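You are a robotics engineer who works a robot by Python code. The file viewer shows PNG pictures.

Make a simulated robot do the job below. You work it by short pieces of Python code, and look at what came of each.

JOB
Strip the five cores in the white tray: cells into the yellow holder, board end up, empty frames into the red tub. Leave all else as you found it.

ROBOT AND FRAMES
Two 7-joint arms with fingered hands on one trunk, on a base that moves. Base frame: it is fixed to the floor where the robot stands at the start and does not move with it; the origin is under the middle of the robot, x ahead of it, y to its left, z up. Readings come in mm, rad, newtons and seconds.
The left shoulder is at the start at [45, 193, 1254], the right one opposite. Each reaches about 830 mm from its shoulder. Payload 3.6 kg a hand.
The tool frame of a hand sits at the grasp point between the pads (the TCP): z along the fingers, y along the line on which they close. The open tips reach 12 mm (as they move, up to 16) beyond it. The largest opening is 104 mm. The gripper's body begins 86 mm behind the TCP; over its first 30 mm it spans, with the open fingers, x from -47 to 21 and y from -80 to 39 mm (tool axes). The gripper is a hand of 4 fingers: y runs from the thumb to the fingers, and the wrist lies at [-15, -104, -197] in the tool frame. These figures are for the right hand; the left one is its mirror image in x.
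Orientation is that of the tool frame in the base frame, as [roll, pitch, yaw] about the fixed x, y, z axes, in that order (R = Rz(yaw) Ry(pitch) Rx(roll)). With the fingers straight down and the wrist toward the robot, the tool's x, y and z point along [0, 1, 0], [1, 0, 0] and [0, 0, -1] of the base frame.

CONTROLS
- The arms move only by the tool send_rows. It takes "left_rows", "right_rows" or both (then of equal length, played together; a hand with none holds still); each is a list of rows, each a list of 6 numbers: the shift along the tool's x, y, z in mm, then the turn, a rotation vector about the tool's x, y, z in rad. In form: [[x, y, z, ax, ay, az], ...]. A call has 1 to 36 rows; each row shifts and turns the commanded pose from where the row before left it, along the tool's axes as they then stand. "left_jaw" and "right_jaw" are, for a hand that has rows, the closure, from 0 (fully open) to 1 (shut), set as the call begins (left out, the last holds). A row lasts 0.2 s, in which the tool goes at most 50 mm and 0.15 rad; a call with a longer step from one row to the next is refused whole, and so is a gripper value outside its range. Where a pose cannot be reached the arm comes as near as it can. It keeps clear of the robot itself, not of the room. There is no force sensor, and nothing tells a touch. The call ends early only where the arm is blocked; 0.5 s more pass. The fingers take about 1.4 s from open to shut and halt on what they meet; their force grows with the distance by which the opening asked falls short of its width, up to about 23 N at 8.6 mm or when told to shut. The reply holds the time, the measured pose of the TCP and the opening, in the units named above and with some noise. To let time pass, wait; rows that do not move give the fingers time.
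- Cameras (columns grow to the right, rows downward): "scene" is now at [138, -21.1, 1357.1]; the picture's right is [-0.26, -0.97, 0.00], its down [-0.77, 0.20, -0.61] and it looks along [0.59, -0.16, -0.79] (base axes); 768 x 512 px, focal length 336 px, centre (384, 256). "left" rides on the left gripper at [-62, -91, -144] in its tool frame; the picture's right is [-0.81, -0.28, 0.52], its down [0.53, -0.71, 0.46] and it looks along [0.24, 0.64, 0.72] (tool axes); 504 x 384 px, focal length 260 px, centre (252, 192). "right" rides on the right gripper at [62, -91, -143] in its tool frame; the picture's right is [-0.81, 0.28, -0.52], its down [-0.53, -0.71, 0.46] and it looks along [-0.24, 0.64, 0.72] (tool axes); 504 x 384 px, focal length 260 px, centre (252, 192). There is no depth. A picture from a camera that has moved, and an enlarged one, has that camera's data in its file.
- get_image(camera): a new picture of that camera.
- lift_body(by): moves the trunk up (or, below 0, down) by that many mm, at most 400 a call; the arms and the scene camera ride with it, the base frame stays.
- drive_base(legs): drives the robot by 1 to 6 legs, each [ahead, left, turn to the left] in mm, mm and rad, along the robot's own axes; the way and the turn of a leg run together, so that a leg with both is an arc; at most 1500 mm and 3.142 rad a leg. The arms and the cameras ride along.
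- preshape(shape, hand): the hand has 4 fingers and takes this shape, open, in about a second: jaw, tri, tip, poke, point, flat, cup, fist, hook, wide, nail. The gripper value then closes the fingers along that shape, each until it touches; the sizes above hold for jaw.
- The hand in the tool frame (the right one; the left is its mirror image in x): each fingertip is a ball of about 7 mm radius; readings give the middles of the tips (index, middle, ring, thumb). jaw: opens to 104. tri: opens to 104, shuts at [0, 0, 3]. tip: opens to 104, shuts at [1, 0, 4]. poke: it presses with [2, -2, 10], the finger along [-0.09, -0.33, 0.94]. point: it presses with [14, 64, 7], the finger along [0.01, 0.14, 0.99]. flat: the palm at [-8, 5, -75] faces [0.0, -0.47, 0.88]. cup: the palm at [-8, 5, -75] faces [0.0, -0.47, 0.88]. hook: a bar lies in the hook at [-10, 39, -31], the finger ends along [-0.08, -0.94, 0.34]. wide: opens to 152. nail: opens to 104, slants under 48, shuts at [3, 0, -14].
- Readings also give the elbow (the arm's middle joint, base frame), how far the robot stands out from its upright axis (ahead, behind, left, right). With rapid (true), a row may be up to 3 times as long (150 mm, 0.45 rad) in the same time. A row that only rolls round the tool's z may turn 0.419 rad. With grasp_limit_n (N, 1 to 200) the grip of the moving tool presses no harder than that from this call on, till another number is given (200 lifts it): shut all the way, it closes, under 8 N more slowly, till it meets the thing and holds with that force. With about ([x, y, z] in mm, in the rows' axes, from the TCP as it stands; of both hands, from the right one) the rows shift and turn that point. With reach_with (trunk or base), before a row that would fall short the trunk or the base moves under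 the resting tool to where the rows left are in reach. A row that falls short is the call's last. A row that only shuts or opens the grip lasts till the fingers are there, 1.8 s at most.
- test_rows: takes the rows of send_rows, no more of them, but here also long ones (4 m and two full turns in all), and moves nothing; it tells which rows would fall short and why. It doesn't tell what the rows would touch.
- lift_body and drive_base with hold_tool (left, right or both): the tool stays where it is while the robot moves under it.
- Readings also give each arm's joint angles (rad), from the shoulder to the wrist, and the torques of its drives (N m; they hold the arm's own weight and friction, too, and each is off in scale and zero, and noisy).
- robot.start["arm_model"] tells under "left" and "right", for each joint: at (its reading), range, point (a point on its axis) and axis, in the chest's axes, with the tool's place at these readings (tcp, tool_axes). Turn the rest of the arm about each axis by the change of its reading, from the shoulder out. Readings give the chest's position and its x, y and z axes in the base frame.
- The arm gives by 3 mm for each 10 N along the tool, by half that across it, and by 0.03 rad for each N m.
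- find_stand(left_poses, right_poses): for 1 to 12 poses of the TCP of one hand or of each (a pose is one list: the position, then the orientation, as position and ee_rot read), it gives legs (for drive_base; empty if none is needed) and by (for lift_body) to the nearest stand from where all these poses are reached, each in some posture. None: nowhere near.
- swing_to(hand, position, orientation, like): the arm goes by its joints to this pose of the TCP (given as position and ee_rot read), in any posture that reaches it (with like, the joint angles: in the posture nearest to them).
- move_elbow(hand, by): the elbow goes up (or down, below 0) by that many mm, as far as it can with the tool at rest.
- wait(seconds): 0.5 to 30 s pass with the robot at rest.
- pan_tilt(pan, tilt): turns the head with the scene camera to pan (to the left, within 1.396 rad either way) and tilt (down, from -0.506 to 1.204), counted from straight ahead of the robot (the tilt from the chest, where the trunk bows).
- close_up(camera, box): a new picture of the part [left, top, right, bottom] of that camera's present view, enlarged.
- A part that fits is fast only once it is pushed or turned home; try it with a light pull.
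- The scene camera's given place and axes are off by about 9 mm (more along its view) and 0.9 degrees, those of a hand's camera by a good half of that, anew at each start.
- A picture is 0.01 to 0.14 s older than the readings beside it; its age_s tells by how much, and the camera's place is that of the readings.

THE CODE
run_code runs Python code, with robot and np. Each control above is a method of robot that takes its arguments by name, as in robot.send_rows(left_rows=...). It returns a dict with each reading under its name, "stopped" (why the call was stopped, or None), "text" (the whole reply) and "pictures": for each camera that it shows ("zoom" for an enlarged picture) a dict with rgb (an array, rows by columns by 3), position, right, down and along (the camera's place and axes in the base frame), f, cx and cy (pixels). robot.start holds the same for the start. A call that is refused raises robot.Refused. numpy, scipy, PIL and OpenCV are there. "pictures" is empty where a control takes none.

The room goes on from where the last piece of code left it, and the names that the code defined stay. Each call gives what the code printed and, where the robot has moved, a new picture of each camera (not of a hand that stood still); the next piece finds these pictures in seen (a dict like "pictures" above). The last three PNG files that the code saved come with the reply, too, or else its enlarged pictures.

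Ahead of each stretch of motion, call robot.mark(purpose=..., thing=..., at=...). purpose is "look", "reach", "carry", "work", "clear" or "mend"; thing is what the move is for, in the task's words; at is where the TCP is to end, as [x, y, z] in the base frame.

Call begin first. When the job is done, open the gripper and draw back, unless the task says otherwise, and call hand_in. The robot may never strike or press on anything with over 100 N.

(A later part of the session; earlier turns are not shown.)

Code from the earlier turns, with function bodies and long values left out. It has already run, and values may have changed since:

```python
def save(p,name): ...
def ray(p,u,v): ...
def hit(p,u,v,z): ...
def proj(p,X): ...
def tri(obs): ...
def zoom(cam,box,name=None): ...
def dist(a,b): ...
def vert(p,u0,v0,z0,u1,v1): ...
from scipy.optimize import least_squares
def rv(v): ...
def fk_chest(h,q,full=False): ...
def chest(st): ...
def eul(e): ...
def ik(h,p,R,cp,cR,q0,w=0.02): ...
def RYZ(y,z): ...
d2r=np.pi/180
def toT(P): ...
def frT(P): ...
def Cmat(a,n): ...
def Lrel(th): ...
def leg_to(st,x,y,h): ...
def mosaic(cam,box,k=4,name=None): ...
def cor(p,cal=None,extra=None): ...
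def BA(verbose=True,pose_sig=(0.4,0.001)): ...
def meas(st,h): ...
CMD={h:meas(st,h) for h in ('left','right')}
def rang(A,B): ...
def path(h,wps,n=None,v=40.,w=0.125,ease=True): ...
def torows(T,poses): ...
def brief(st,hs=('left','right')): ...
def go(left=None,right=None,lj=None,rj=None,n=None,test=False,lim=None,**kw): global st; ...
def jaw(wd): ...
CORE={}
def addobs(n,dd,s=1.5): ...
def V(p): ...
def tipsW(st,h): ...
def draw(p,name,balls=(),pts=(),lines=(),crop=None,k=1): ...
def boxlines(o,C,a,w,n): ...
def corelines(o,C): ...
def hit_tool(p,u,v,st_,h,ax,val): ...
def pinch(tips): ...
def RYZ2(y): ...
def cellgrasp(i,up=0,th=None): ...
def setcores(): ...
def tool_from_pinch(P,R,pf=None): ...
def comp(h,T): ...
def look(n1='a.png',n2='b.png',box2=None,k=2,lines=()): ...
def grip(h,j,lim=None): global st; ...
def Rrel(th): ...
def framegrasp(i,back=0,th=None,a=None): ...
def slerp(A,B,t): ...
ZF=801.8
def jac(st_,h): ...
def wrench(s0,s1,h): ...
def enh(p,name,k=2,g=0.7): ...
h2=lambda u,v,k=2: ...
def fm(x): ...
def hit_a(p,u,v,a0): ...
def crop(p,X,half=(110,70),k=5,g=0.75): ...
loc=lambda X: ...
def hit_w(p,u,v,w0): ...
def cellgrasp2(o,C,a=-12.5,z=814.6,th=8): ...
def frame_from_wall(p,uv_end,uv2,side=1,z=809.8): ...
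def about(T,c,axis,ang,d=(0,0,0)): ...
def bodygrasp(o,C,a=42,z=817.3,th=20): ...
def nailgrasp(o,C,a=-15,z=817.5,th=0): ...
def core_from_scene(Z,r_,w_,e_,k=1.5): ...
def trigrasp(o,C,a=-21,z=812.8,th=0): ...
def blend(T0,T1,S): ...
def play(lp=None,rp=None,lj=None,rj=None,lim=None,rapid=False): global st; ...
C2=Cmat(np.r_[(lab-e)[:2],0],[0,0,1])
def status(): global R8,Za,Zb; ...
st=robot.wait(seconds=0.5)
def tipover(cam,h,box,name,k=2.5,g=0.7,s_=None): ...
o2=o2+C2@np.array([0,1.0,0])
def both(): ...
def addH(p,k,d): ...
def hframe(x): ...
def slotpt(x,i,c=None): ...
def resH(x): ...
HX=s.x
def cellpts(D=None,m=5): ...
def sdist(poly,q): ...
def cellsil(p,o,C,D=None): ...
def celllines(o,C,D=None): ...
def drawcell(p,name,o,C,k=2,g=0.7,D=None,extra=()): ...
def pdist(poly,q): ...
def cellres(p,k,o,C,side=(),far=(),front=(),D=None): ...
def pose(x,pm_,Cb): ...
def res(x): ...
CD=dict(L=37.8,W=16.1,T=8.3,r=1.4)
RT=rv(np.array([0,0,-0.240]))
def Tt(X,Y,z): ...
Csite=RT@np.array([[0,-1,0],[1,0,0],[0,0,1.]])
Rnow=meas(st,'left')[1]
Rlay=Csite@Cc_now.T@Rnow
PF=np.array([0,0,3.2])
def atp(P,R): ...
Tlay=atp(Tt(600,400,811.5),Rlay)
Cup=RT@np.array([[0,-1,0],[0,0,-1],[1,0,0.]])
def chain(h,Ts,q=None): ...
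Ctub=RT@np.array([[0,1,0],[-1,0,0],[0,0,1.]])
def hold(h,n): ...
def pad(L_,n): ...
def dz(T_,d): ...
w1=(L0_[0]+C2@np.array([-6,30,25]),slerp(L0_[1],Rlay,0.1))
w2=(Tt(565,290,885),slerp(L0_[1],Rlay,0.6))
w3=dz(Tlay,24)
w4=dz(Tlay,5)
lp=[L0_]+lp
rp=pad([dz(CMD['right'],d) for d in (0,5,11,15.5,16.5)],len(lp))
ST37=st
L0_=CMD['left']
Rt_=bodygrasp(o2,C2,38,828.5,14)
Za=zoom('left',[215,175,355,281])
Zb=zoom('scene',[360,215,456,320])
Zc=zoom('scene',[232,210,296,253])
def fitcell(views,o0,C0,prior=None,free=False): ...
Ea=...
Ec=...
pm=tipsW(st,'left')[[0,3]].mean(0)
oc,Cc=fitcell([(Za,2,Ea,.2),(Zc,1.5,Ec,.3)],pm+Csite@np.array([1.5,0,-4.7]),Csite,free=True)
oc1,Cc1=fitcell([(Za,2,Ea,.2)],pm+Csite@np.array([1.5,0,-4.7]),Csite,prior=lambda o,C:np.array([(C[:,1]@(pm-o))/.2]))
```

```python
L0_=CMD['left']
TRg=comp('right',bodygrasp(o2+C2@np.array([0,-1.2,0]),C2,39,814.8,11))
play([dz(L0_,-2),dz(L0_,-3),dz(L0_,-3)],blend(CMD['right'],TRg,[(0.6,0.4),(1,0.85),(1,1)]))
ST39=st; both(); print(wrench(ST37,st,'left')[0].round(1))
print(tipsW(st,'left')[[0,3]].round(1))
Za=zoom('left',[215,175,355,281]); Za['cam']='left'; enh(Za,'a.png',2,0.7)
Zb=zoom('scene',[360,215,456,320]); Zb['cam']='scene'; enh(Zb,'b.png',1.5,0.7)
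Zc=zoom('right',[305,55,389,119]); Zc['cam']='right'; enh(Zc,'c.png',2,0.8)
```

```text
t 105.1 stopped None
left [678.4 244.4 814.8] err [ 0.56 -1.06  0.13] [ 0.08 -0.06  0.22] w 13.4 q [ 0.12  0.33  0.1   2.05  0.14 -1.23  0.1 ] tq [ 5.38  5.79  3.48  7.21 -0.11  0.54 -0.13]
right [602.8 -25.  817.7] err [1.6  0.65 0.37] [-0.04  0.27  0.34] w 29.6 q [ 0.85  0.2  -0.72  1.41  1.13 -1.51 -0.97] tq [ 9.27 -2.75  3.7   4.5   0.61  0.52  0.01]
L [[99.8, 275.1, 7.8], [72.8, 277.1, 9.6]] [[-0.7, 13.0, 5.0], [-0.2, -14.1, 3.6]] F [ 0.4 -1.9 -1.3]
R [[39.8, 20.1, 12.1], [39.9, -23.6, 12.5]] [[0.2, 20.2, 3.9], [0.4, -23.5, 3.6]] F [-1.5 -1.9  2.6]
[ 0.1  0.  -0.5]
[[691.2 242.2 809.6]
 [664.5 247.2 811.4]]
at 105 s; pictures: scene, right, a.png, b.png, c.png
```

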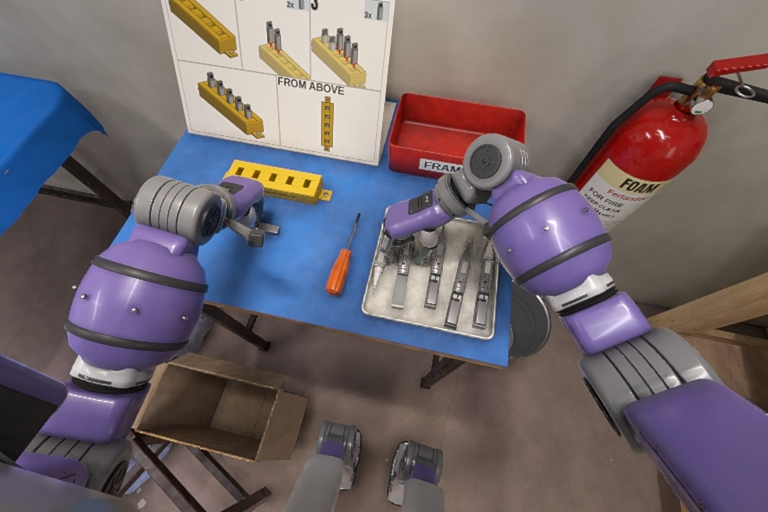

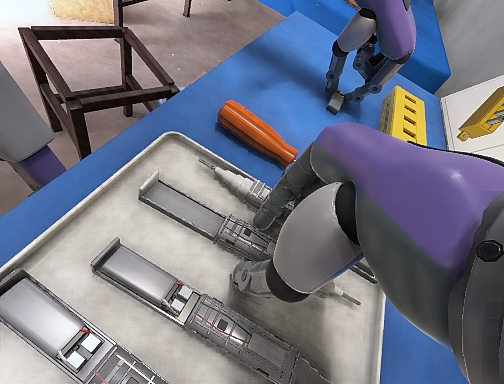

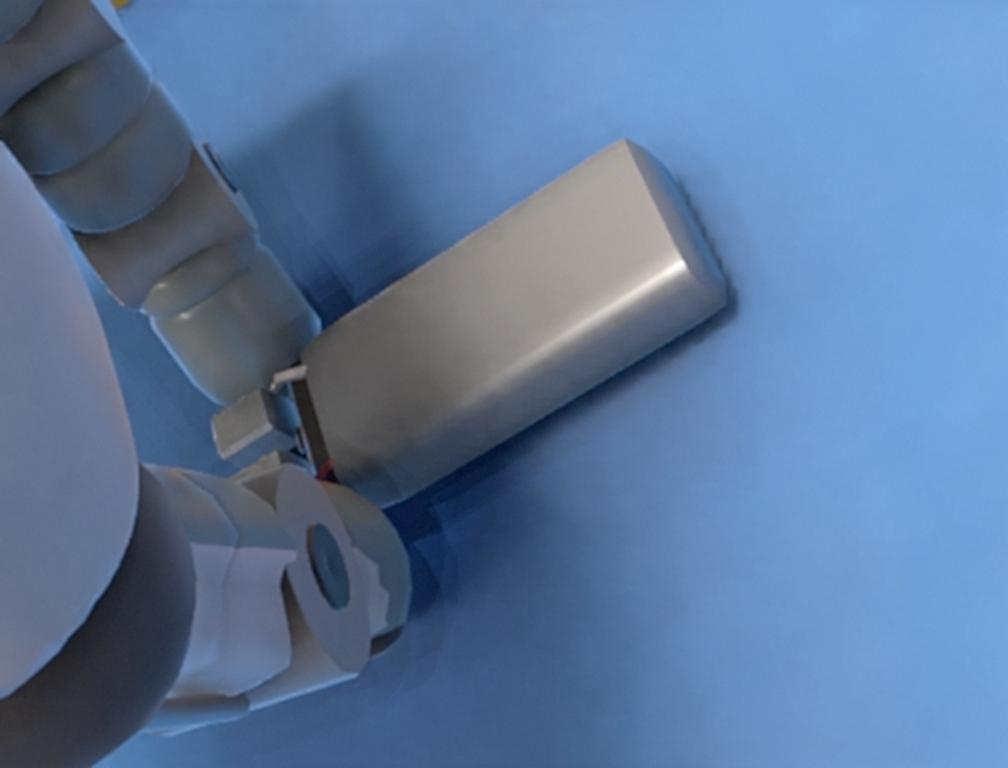

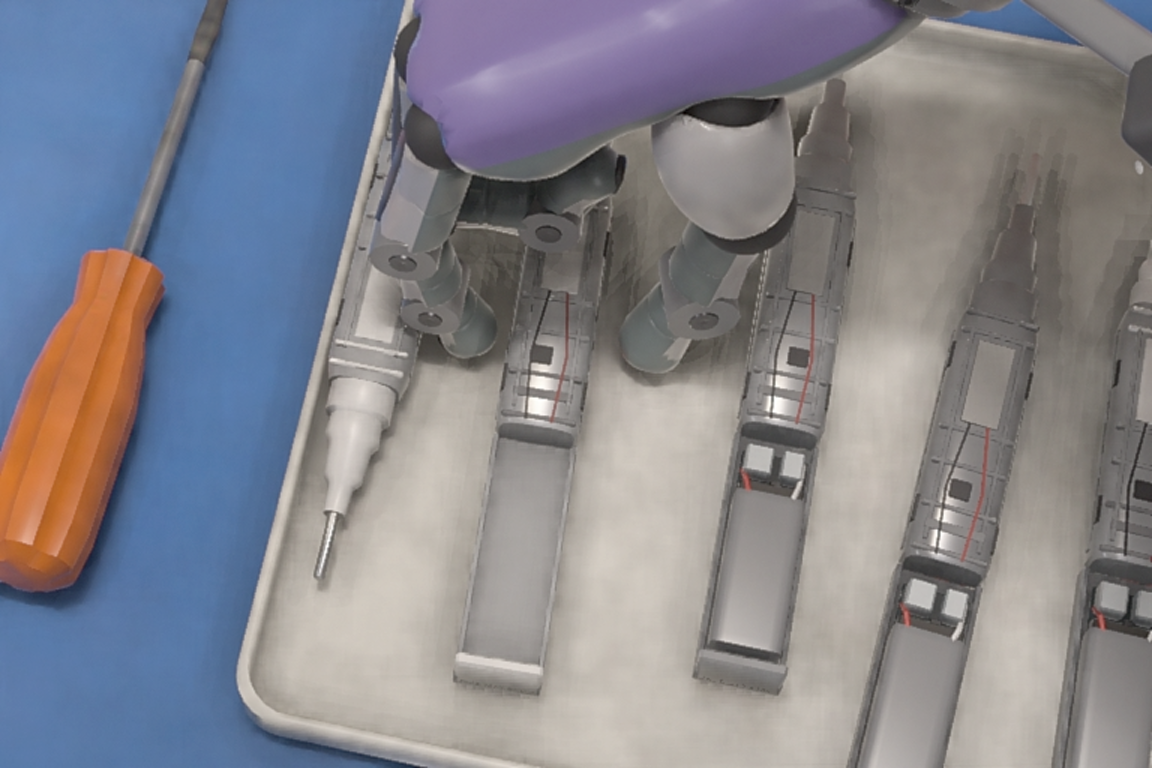

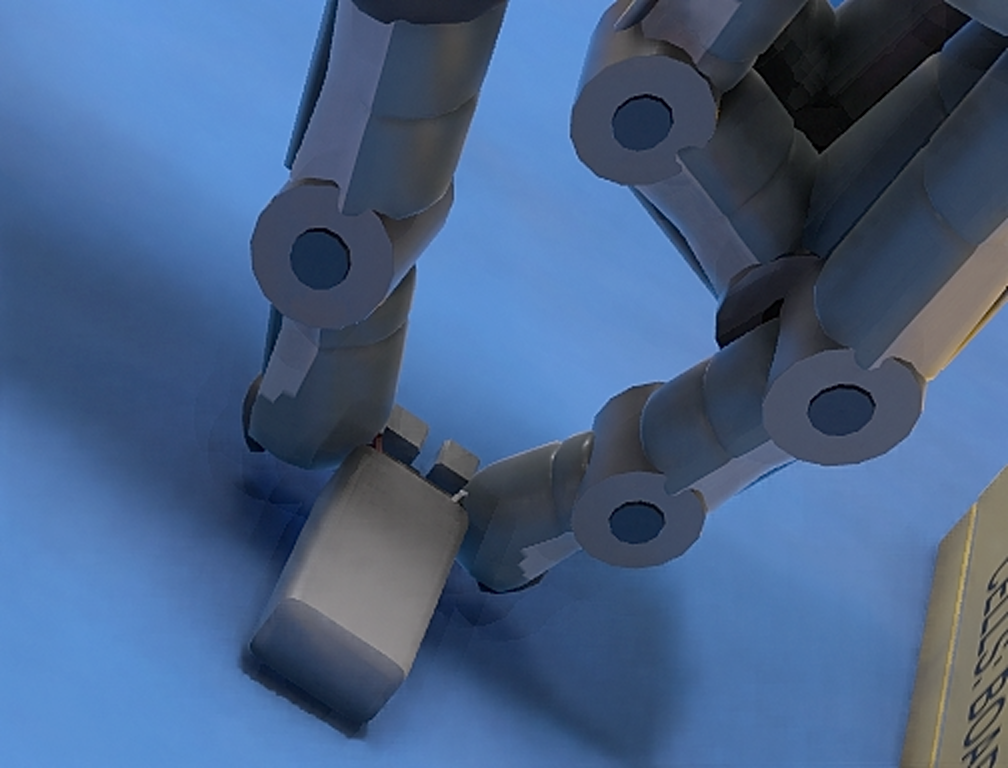

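```python
pm=tipsW(st,'left')[[0,3]].mean(0)
Cs=Csite@rv(np.array([0,0,1.2*d2r]))
Pn=pm+Cs@np.array([-4,0,0]); Pn[2]=810.0
Rre=Cs@Lrel(30)
L0_=CMD['left']; P0=L0_[0]+L0_[1]@PF
off=P0-(meas(st,'left')[0]+meas(st,'left')[1]@PF)
lp=[L0_]
for s_,z_ in [(0.08,1),(0.26,1.8),(0.46,2),(0.66,2),(0.85,1.5),(0.97,0.6),(1,0)]:
    lp.append(atp(P0+(Pn+off*[1,1,0]-P0)*s_+[0,0,z_],slerp(L0_[1],Rre,s_)))
robot.mark(purpose='reach',thing='cell of core 2 (grip for standing it up); empty frame (right)',at=[float(x) for x in lp[-1][0]])
play(lp,hold('right',len(lp)),lj=jaw(22),rj=1.0,lim=14)
ST40=st; both(); print(wrench(ST37,st,'left')[0].round(1))
print(tipsW(st,'left')[[0,3]].round(1), Pn)
Za=zoom('left',[215,175,355,281]); Za['cam']='left'; enh(Za,'a.png',2,0.7)
Zb=zoom('scene',[360,215,456,320]); Zb['cam']='scene'; enh(Zb,'b.png',1.2,0.7)
Zc=zoom('right',[305,60,389,124]); Zc['cam']='right'; enh(Zc,'c.png',2,0.8)
```

```text
t 107.8 stopped None
left [678.3 243.3 812. ] err [ 1.54 -0.09 -0.77] [-0.15 -0.3   0.2 ] w 24.6 q [ 0.12  0.42  0.36  1.75  1.09 -1.12 -0.16] tq [ 5.16  9.45  3.77  5.72  0.53  0.35 -0.26]
right [602.8 -24.8 817.3] err [ 1.6   0.85 -0.03] [-0.15  0.28  0.3 ] w 18.1 q [ 0.86  0.2  -0.72  1.41  1.13 -1.51 -0.97] tq [10.04 -2.11  4.17  4.43  0.7   0.27 -0.03]
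L [[103.9, 270.1, 7.3], [67.6, 276.4, 7.0]] [[-1.0, 17.4, 4.0], [1.1, -19.4, 2.9]] F [ 4.1 -5.  -4.4]
R [[40.0, 15.3, 12.7], [41.1, -15.5, 13.8]] [[0.2, 15.2, 2.9], [-0.5, -15.6, 1.7]] F [-1.1 -0.4  0.6]
[ 2.5 -1.7 -2.9]
[[694.7 236.8 809.1]
 [659.3 247.  808.8]] [676.97 240.77 810.  ]
at 108 s; pictures: scene, right, left, a.png, b.png, c.png
```

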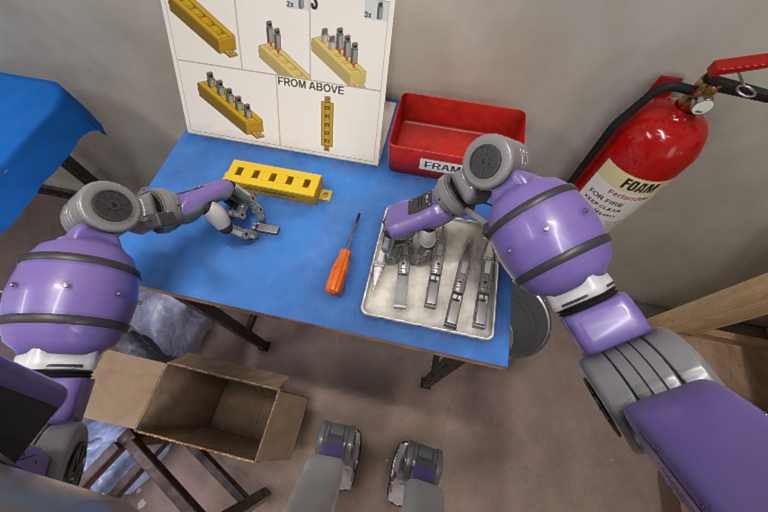

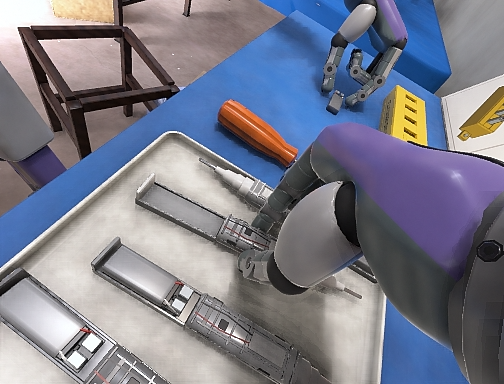

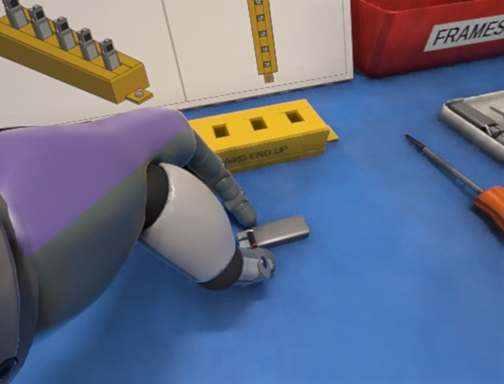

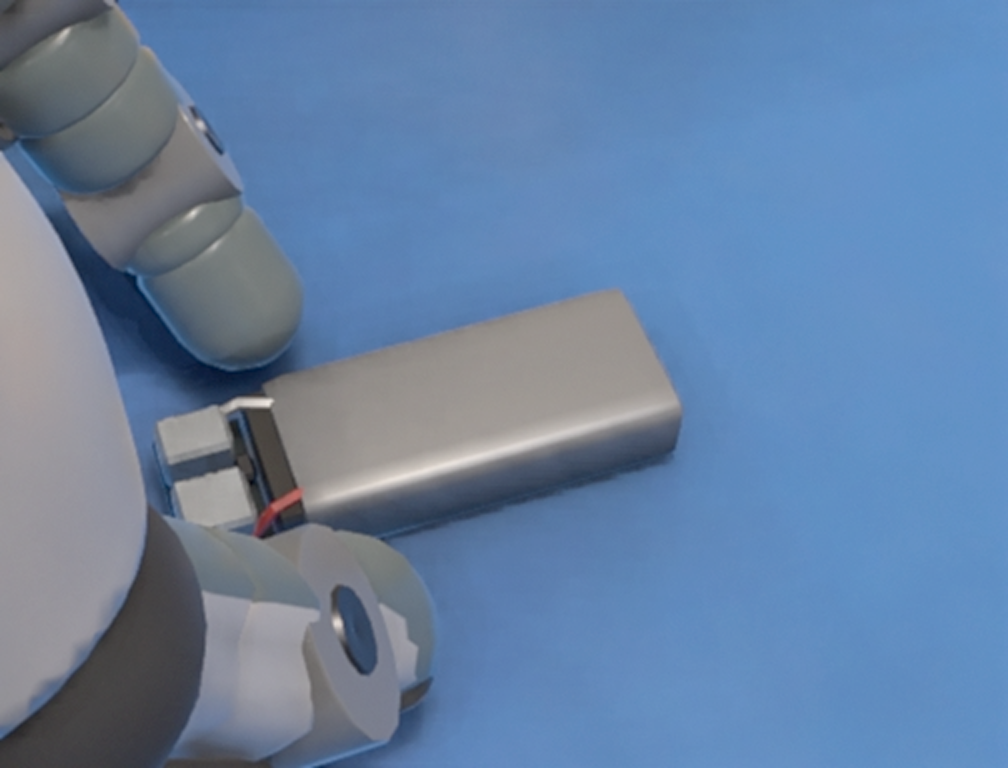

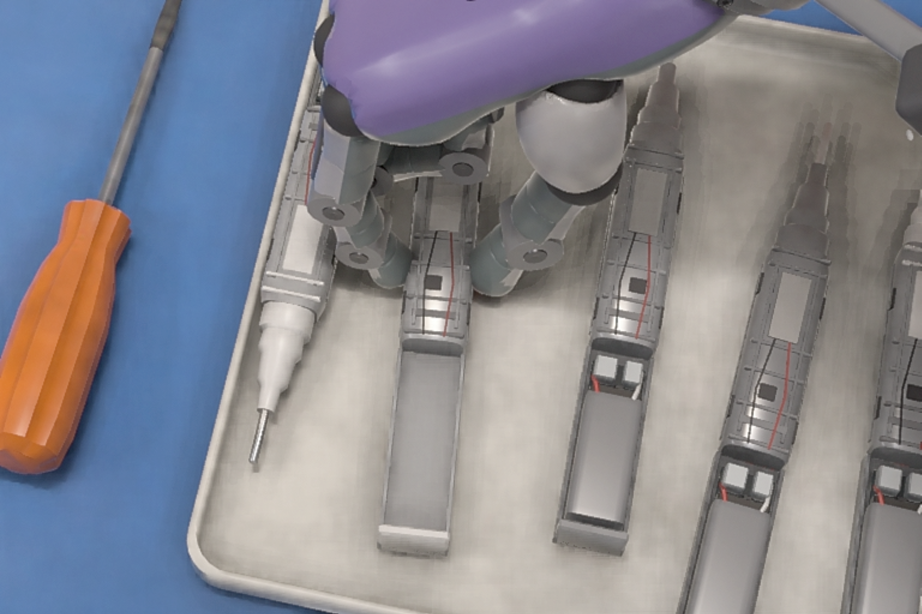

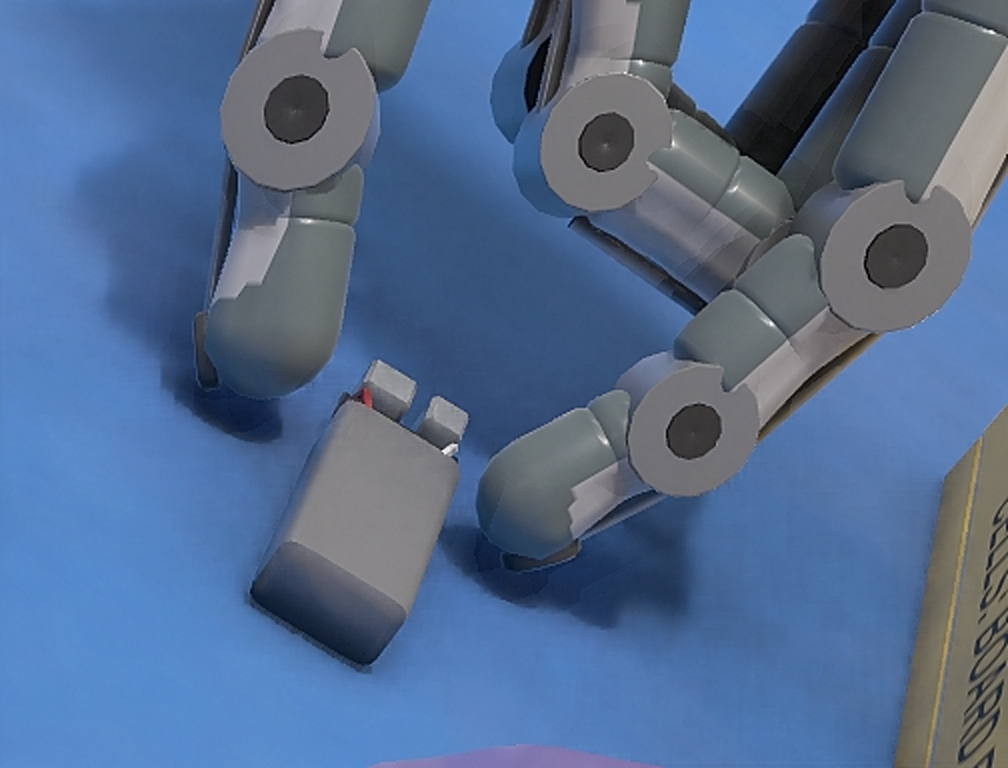

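```python
Ea=dict(side=[(275,380),(450,332),(610,291),(660,457),(520,499),(395,533)],far=[(620,291),(650,345),(680,405),(680,430),(673,452)],front=[(265,388),(285,450),(303,505)])
Ec=dict(side=[(335,412),(295,485),(255,580),(457,475),(435,540),(410,610)],far=[(252,590),(270,560),(290,542),(350,572),(405,610),(395,635),(372,663),(310,635)],front=[(347,403),(400,427),(452,458)])
pm=tipsW(st,'left')[[0,3]].mean(0)
CD['r']=1.8
oc,Cc=fitcell([(Za,2,Ea,.2),(Zc,2,Ec,.25)],pm+Csite@np.array([7,0,-4.7]),Csite,free=True)
print(toT(oc),Cc.T@(pm-oc))
drawcell(Za,'a.png',oc,Cc); 
tp=tipsW(st,'left')[[0,3]]
draw(Zc,'b.png',balls=[(t,7) for t in tp],lines=celllines(oc,Cc),k=2)
```

```text
shift [-0.1 -1.6 -0.2] rot [-1.5  0.6  1.2] [37.24 16.22  8.61] rms 0.58
[601.31 403.35 804.04] [-6.92  1.65  4.91]
at 108 s; pictures: a.png, b.png
```

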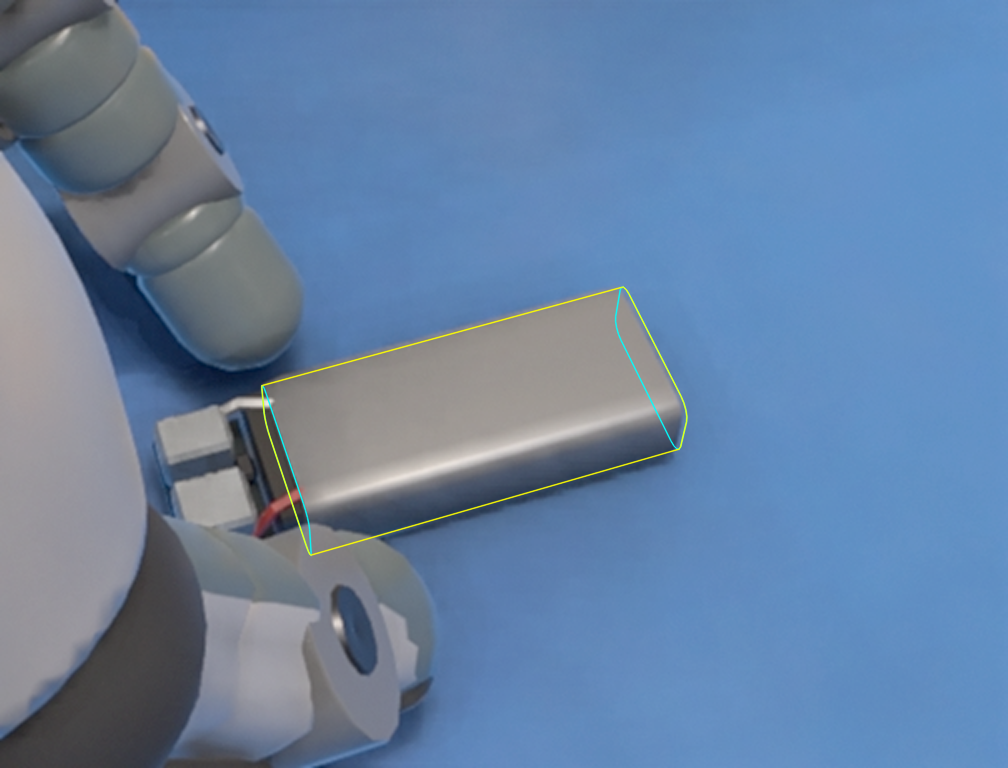

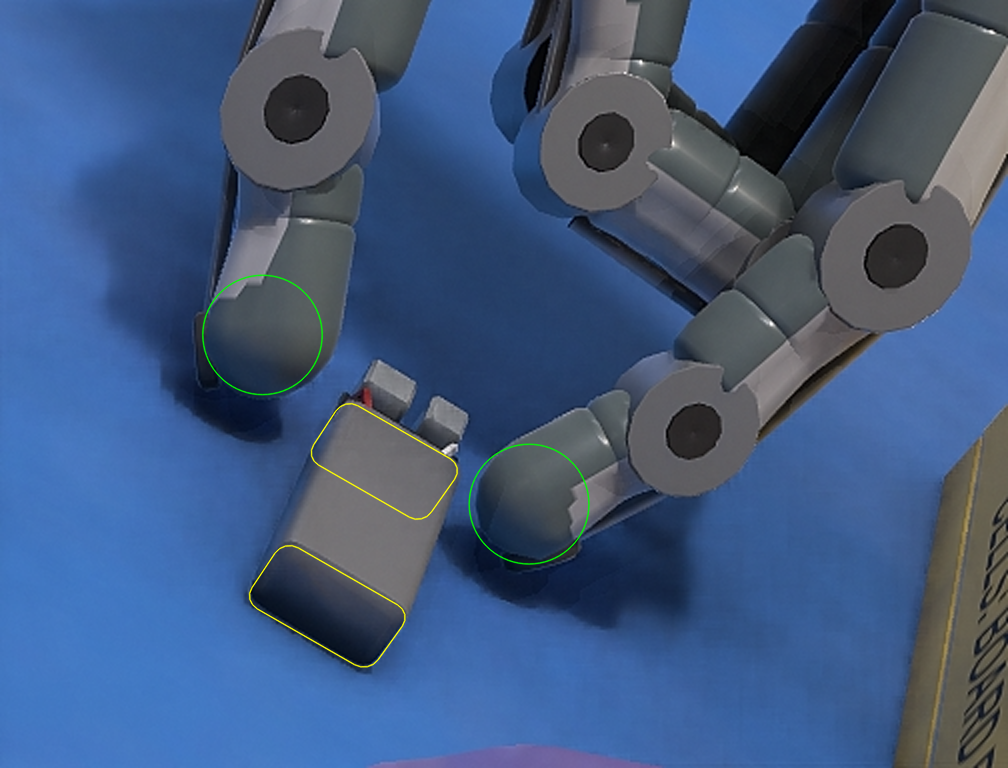

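```python
CD=dict(L=37.4,W=16.2,T=8.6,r=1.8)
d_=Csite@np.array([-2.8,-1.2,0])+[0,0,-1.5]
L1_=(CMD['left'][0]+d_,CMD['left'][1])
Rtub=rv(-RT[:,1]*8*d2r)@Ctub@Rrel(11)
# true frame yaw in the pinch
R0_=CMD['right']
Ttub=atp(Tt(880,66,822),Rtub)
robot.mark(purpose='carry',thing='empty frame of core 2 (to the red tub)',at=[float(x) for x in Ttub[0]])
rp,_=path('right',[(R0_[0]+[0,0,35],R0_[1]),(R0_[0]+Tt(50,-5,85),slerp(R0_[1],Rtub,0.3))],v=35,w=0.13)
print(len(rp))
play(pad([L1_],len(rp)),rp)
ST41=st; both(); print(wrench(ST40,st,'left')[0].round(1))
pm=tipsW(st,'left')[[0,3]].mean(0); print(Cc.T@(pm-oc))
Za=zoom('left',[215,185,341,281]); Za['cam']='left'; enh(Za,'a.png',1.6,0.7)
```

```text
7
t 109.7 stopped None
left [679.2 240.8 812.6] err [1.94 0.42 1.33] [-0.05 -0.12  0.15] w 24.4 q [ 0.12  0.42  0.36  1.75  1.07 -1.12 -0.15] tq [ 3.43  6.93  2.91  4.6   0.34  0.35 -0.29]
right [648.  -40.9 901.8] err [-0.58  1.49 -0.53] [-0.27  0.12  0.07] w 18.1 q [ 0.84  0.24 -0.57  1.7   0.96 -1.46 -0.43] tq [ 9.83 -0.74  4.59  4.91  0.47  0.85  0.05]
L [[105.1, 267.7, 7.9], [68.5, 272.1, 9.5]] [[-1.0, 17.4, 4.0], [-1.5, -19.4, 2.3]] F [ 2.3 -2.3  0.6]
R [[94.4, 2.7, 97.7], [80.1, -24.7, 97.7]] [[0.2, 15.2, 2.9], [-0.5, -15.6, 1.7]] F [-3.4 -0.5  0.1]
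[-1.8  2.6  5. ]
[-10.15   0.21   6.34]
at 110 s; pictures: scene, right, a.png
```

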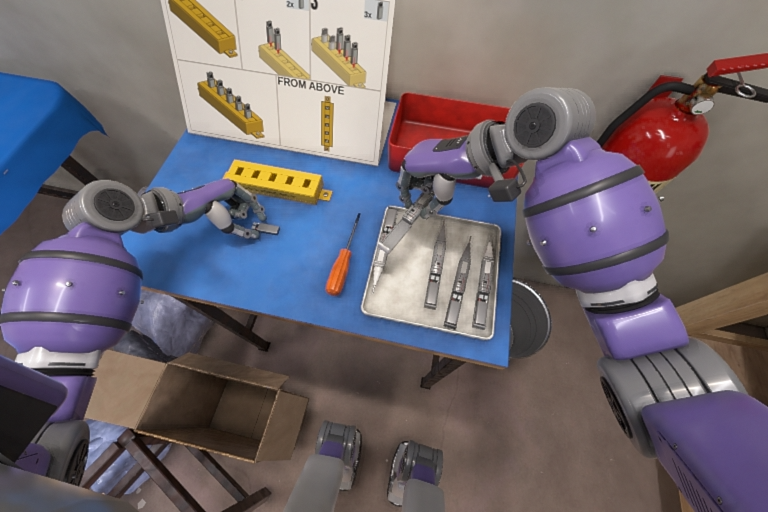

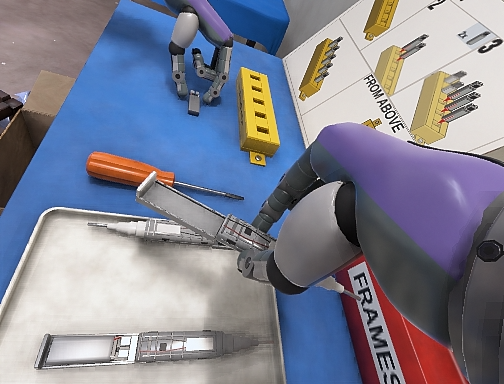

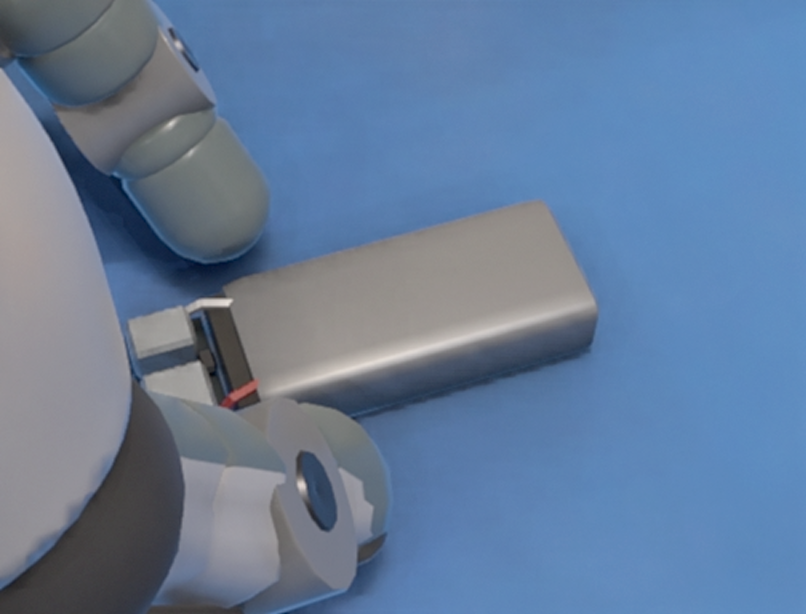

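```python
Zc=zoom('right',[160,50,244,114]); Zc['cam']='right'; enh(Zc,'a.png',2.2,0.7)
Zb=zoom('scene',[200,178,296,248]); Zb['cam']='scene'; enh(Zb,'b.png',1.5,0.7)
print(wrench(ST40,st,'left')[2].round(2), wrench(ST39,st,'left')[2].round(2), st['left_fingertips'], tipsW(st,'left').round(1))
```

```text
[ 3.33  1.98  5.14  0.19  0.94 -0.67] [-3.58 -5.81  8.06  2.37  0.06  1.42] [[-1.0, 17.4, 4.0], [8.7, -4.3, -48.1], [24.4, -6.7, -54.9], [-1.5, -19.4, 2.3]] [[695.6 234.3 809.7]
 [681.7 272.6 849.9]
 [683.  289.7 847.9]
 [659.7 242.6 811.3]]
at 110 s; pictures: a.png, b.png
```

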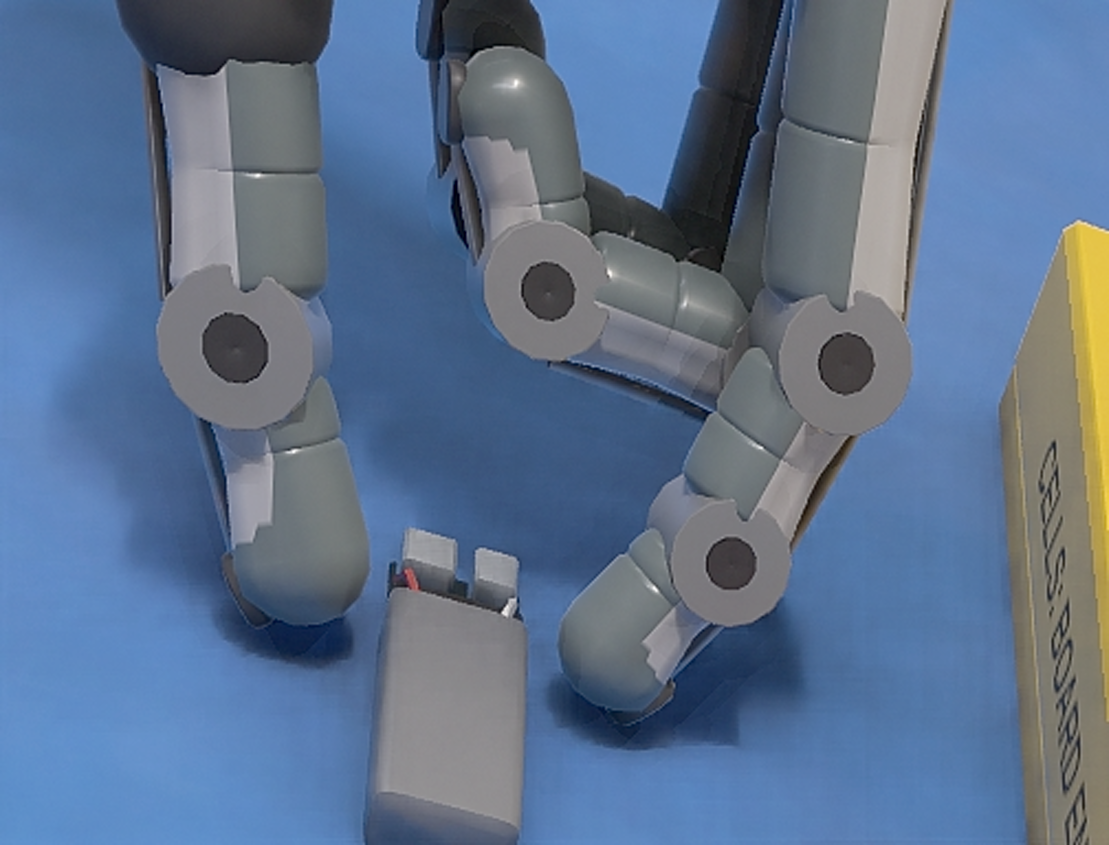

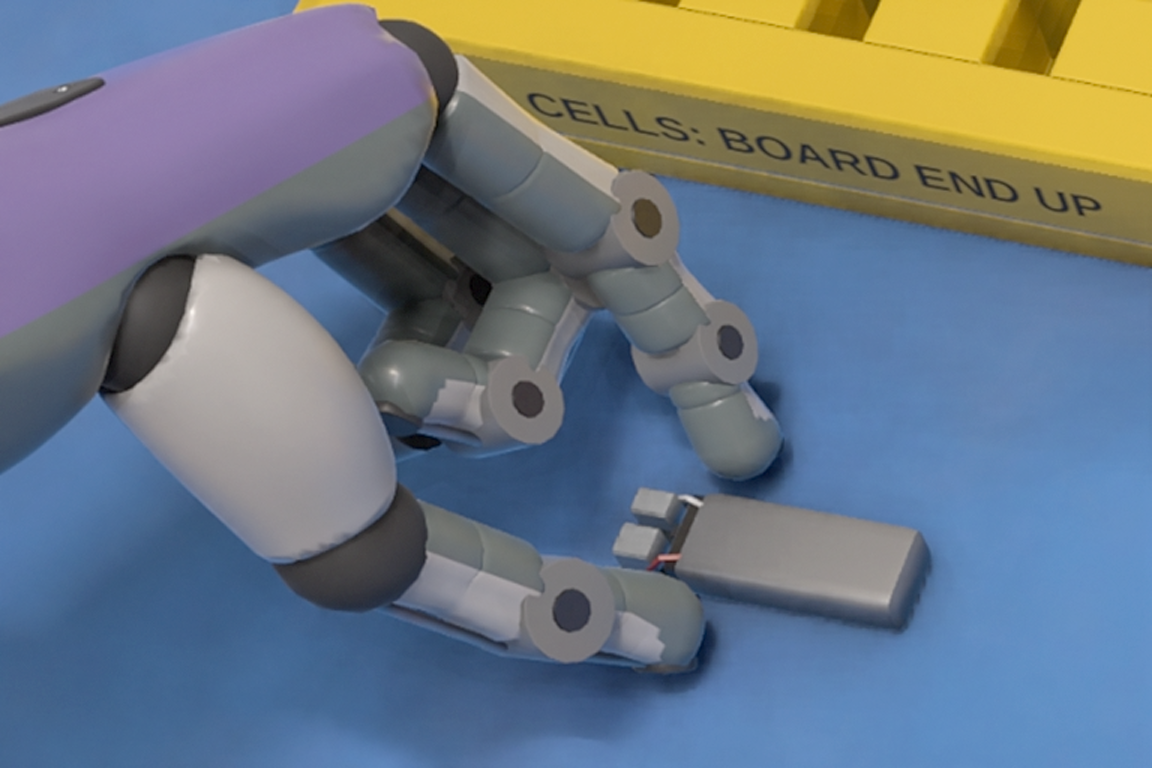

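```python
Ttub=atp(Tt(876,66,821),Rtub)
R0_=CMD['right']
w1=(Tt(780,85,915),slerp(R0_[1],Rtub,0.7)); w2=dz(Ttub,72); w2=(w2[0]-Tt(8,0,0),w2[1])
rp,rows=path('right',[w1,w2,Ttub],v=42,w=0.13); print(len(rp))
print(robot.test_rows(right_rows=rows)['text'])
play(hold('left',len(rp)),rp,lj=1.0,lim=14)
ST42=st; both()
pm=tipsW(st,'left')[[0,3]].mean(0); print(Cc.T@(pm-oc))
Za=zoom('left',[215,185,341,281]); Za['cam']='left'; enh(Za,'a.png',2,0.7)
```

```text
13
every row is in reach
right fingertips at the last pose, as now bent (base frame): [[882.0, -147.0, 823.0], [853.0, -160.0, 880.0], [846.0, -177.0, 883.0], [853.0, -141.0, 820.0]]
t 112.8 stopped None
left [678.5 240.6 811.6] err [1.24 0.22 0.33] [-0.19 -0.24  0.06] w 9.6 q [ 0.12  0.41  0.36  1.75  1.08 -1.12 -0.15] tq [ 3.6   8.24  3.35  4.   -0.09  0.37 -0.38]
right [ 866.6 -143.2  823.9] err [ 0.59  1.41 -0.21] [-0.18  0.02  0.23] w 18.1 q [ 1.1   0.02 -0.62  0.83  0.21 -0.71  0.57] tq [12.95 -2.02  2.82  5.1   0.02  1.03  0.02]
L [[98.0, 267.7, 6.8], [73.1, 271.1, 8.5]] [[-1.3, 11.0, 4.3], [-1.6, -14.1, 2.3]] F [ 2.2 -4.5  1.2]
R [[331.3, -90.3, 21.4], [303.3, -86.4, 18.5]] [[0.2, 15.2, 2.9], [0.7, -13.2, 1.9]] F [-10.    1.5   3.2]
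[-10.74   1.42   5.34]
at 113 s; pictures: scene, right, left, a.png
```

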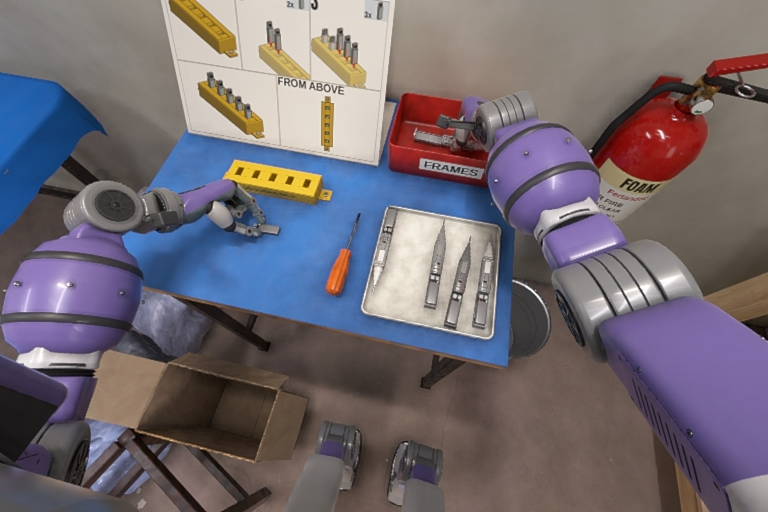

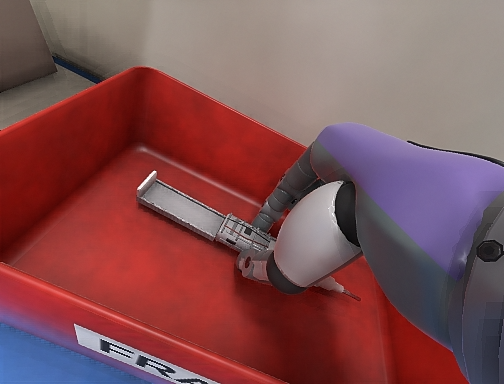

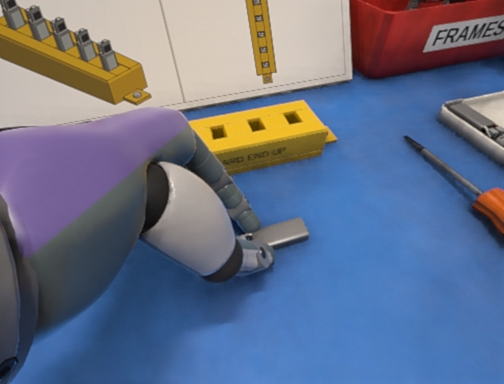

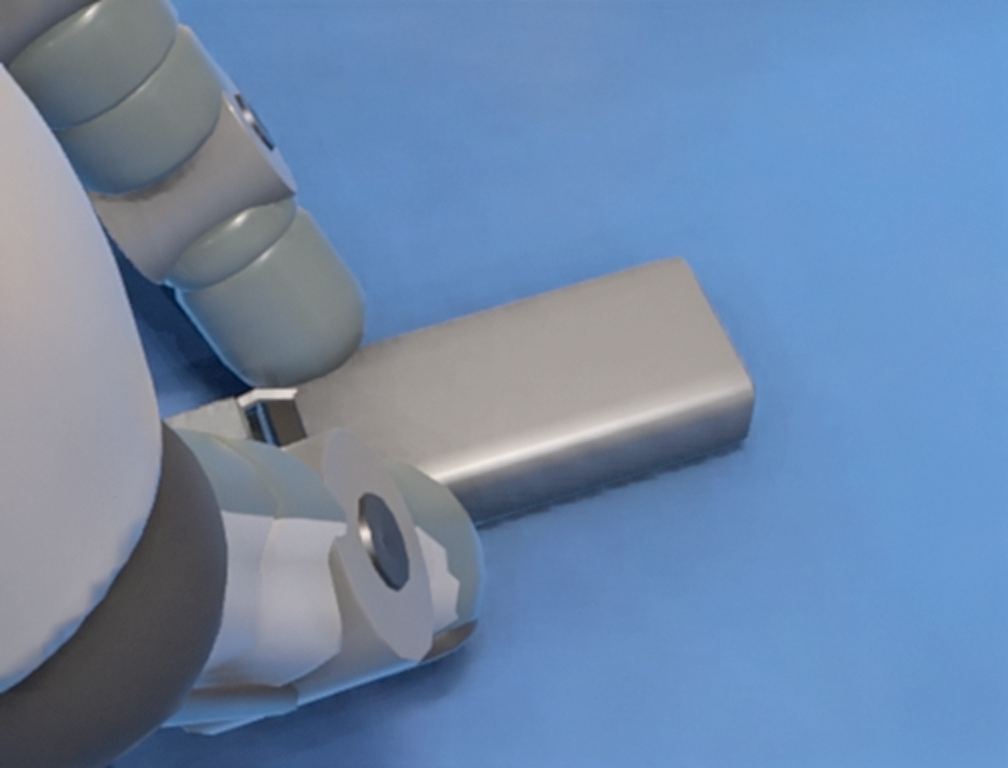

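```python
Zs=mosaic('scene',[358,200,506,338],6); 
Ls=[]
for i in (3,4,5):
    o_,C_=CORE[i][:2]; o_=np.array([o_[0],o_[1],815.5]); print(i,o_,np.degrees(np.arctan2(C_[1,0],C_[0,0])))
    for w_ in (-8,0,8): Ls.append((o_+C_@[-45,w_,0],o_+C_@[0,w_,0]))
    Ls.append((o_+C_@[0,-8,0],o_+C_@[0,8,0])); Ls.append((o_+C_@[9,0,3],o_+C_@[75,0,3]))
draw(Zs,'a.png',lines=Ls,k=1.6)
```

```text
3 [565.56 -75.95 815.5 ] -13.765949620550662
4 [ 531.34 -109.32  815.5 ] -18.813737304491056
5 [ 530.32 -152.81  815.5 ] -15.645836533024179
at 113 s; pictures: a.png
```

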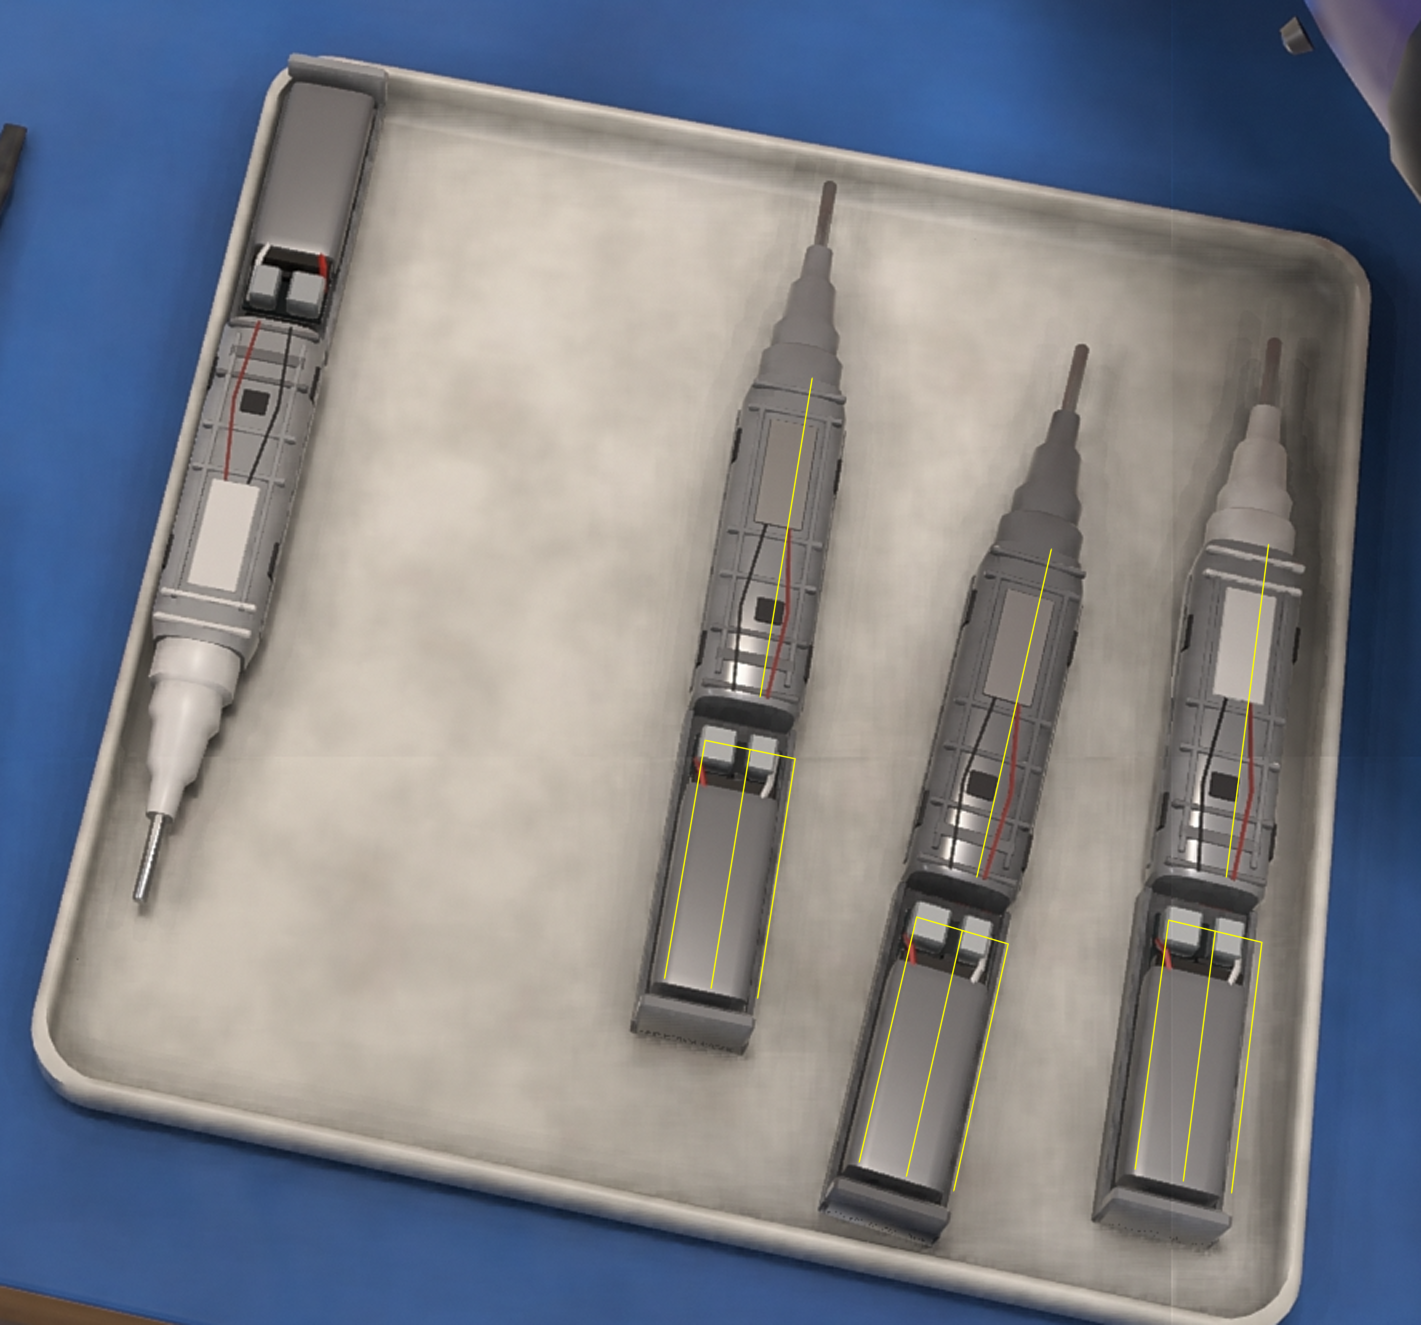

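```python
pl,Rl=meas(st,'left')
oc2=oc+Cc[:,1]*1.0; Cc2=Csite@rv(np.array([0,0,1.5*d2r]))
CIN=(Rl.T@(oc2-pl),Rl.T@Cc2)      # cell in tool
def tool_for_cell(ob,C,cin):       # ob: middle of the cell's bottom end
    R=C@cin[1].T; o=ob+C[:,0]*(7+CD['L']); return (o-R@cin[0],R)
Th=tool_for_cell(slotpt(HX,1)+[0,0,9],Cup,CIN)
L0_=CMD['left']
w1=(L0_[0]+[0,0,32],slerp(L0_[1],Th[1],0.14))
w2=(Tt(635,425,884),slerp(L0_[1],Th[1],0.55))
w3=(Th[0]+Tt(-12,-4,12),slerp(L0_[1],Th[1],0.92))
lp,rowsL=path('left',[w1,w2,w3,Th],v=40,w=0.135)
o3=np.r_[CORE[3][0][:2],ZF]; C3=Cmat(np.r_[CORE[3][1][:2,0],0],[0,0,1])
TRh=bodygrasp(o3,C3,35,850,22); R0_=CMD['right']
wr=[(R0_[0]+Tt(-8,0,80),R0_[1]),(Tt(770,75,925),slerp(R0_[1],TRh[1],0.35)),(TRh[0]+Tt(25,0,30),slerp(R0_[1],TRh[1],0.9)),TRh]
rp,rowsR=path('right',wr,v=45,w=0.135); rp=hold('right',2)+rp
n=max(len(lp),len(rp)); print(len(lp),len(rp))
lp,rowsL=path('left',[w1,w2,w3,Th],n=n)
rp=pad(rp,n)
print(robot.test_rows(left_rows=rowsL,right_rows=torows(CMD['right'],rp))['text'])
robot.mark(purpose='carry',thing='cell of core 2 (to the yellow holder); right hand lets the frame go',at=[float(x) for x in Th[0]])
play(lp,rp,rj=jaw(34))
ST43=st
Za=zoom('left',[215,185,341,281]); Za['cam']='left'; enh(Za,'a.png',2,0.7)
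```

```text
14 18
every row is in reach
left fingertips at the last pose, as now bent (base frame): [[800.0, 276.0, 874.0], [775.0, 231.0, 914.0], [774.0, 235.0, 931.0], [774.0, 282.0, 874.0]]
right fingertips at the last pose, as now bent (base frame): [[604.0, -70.0, 850.0], [630.0, -93.0, 905.0], [648.0, -100.0, 905.0], [597.0, -98.0, 852.0]]
t 116.9 stopped None
left [788.1 276.4 876.5] err [ 0.62 -0.26 -0.71] [-0.11 -0.27 -0.08] w 5.9 q [ 0.54  0.46 -0.45  1.72 -0.62 -1.4   0.13] tq [10.71  5.53  4.71  6.02 -0.75  0.29 -0.12]
right [600.8 -83.9 853.6] err [-0.03  0.69  0.35] [-0.02 -0.23  0.08] w 35.4 q [ 0.98  0.36 -0.76  1.37  1.4  -1.55 -0.83] tq [11.3  -0.19  5.51  3.94  0.72  0.05 -0.03]
at 117 s; pictures: scene, right, left, a.png
```

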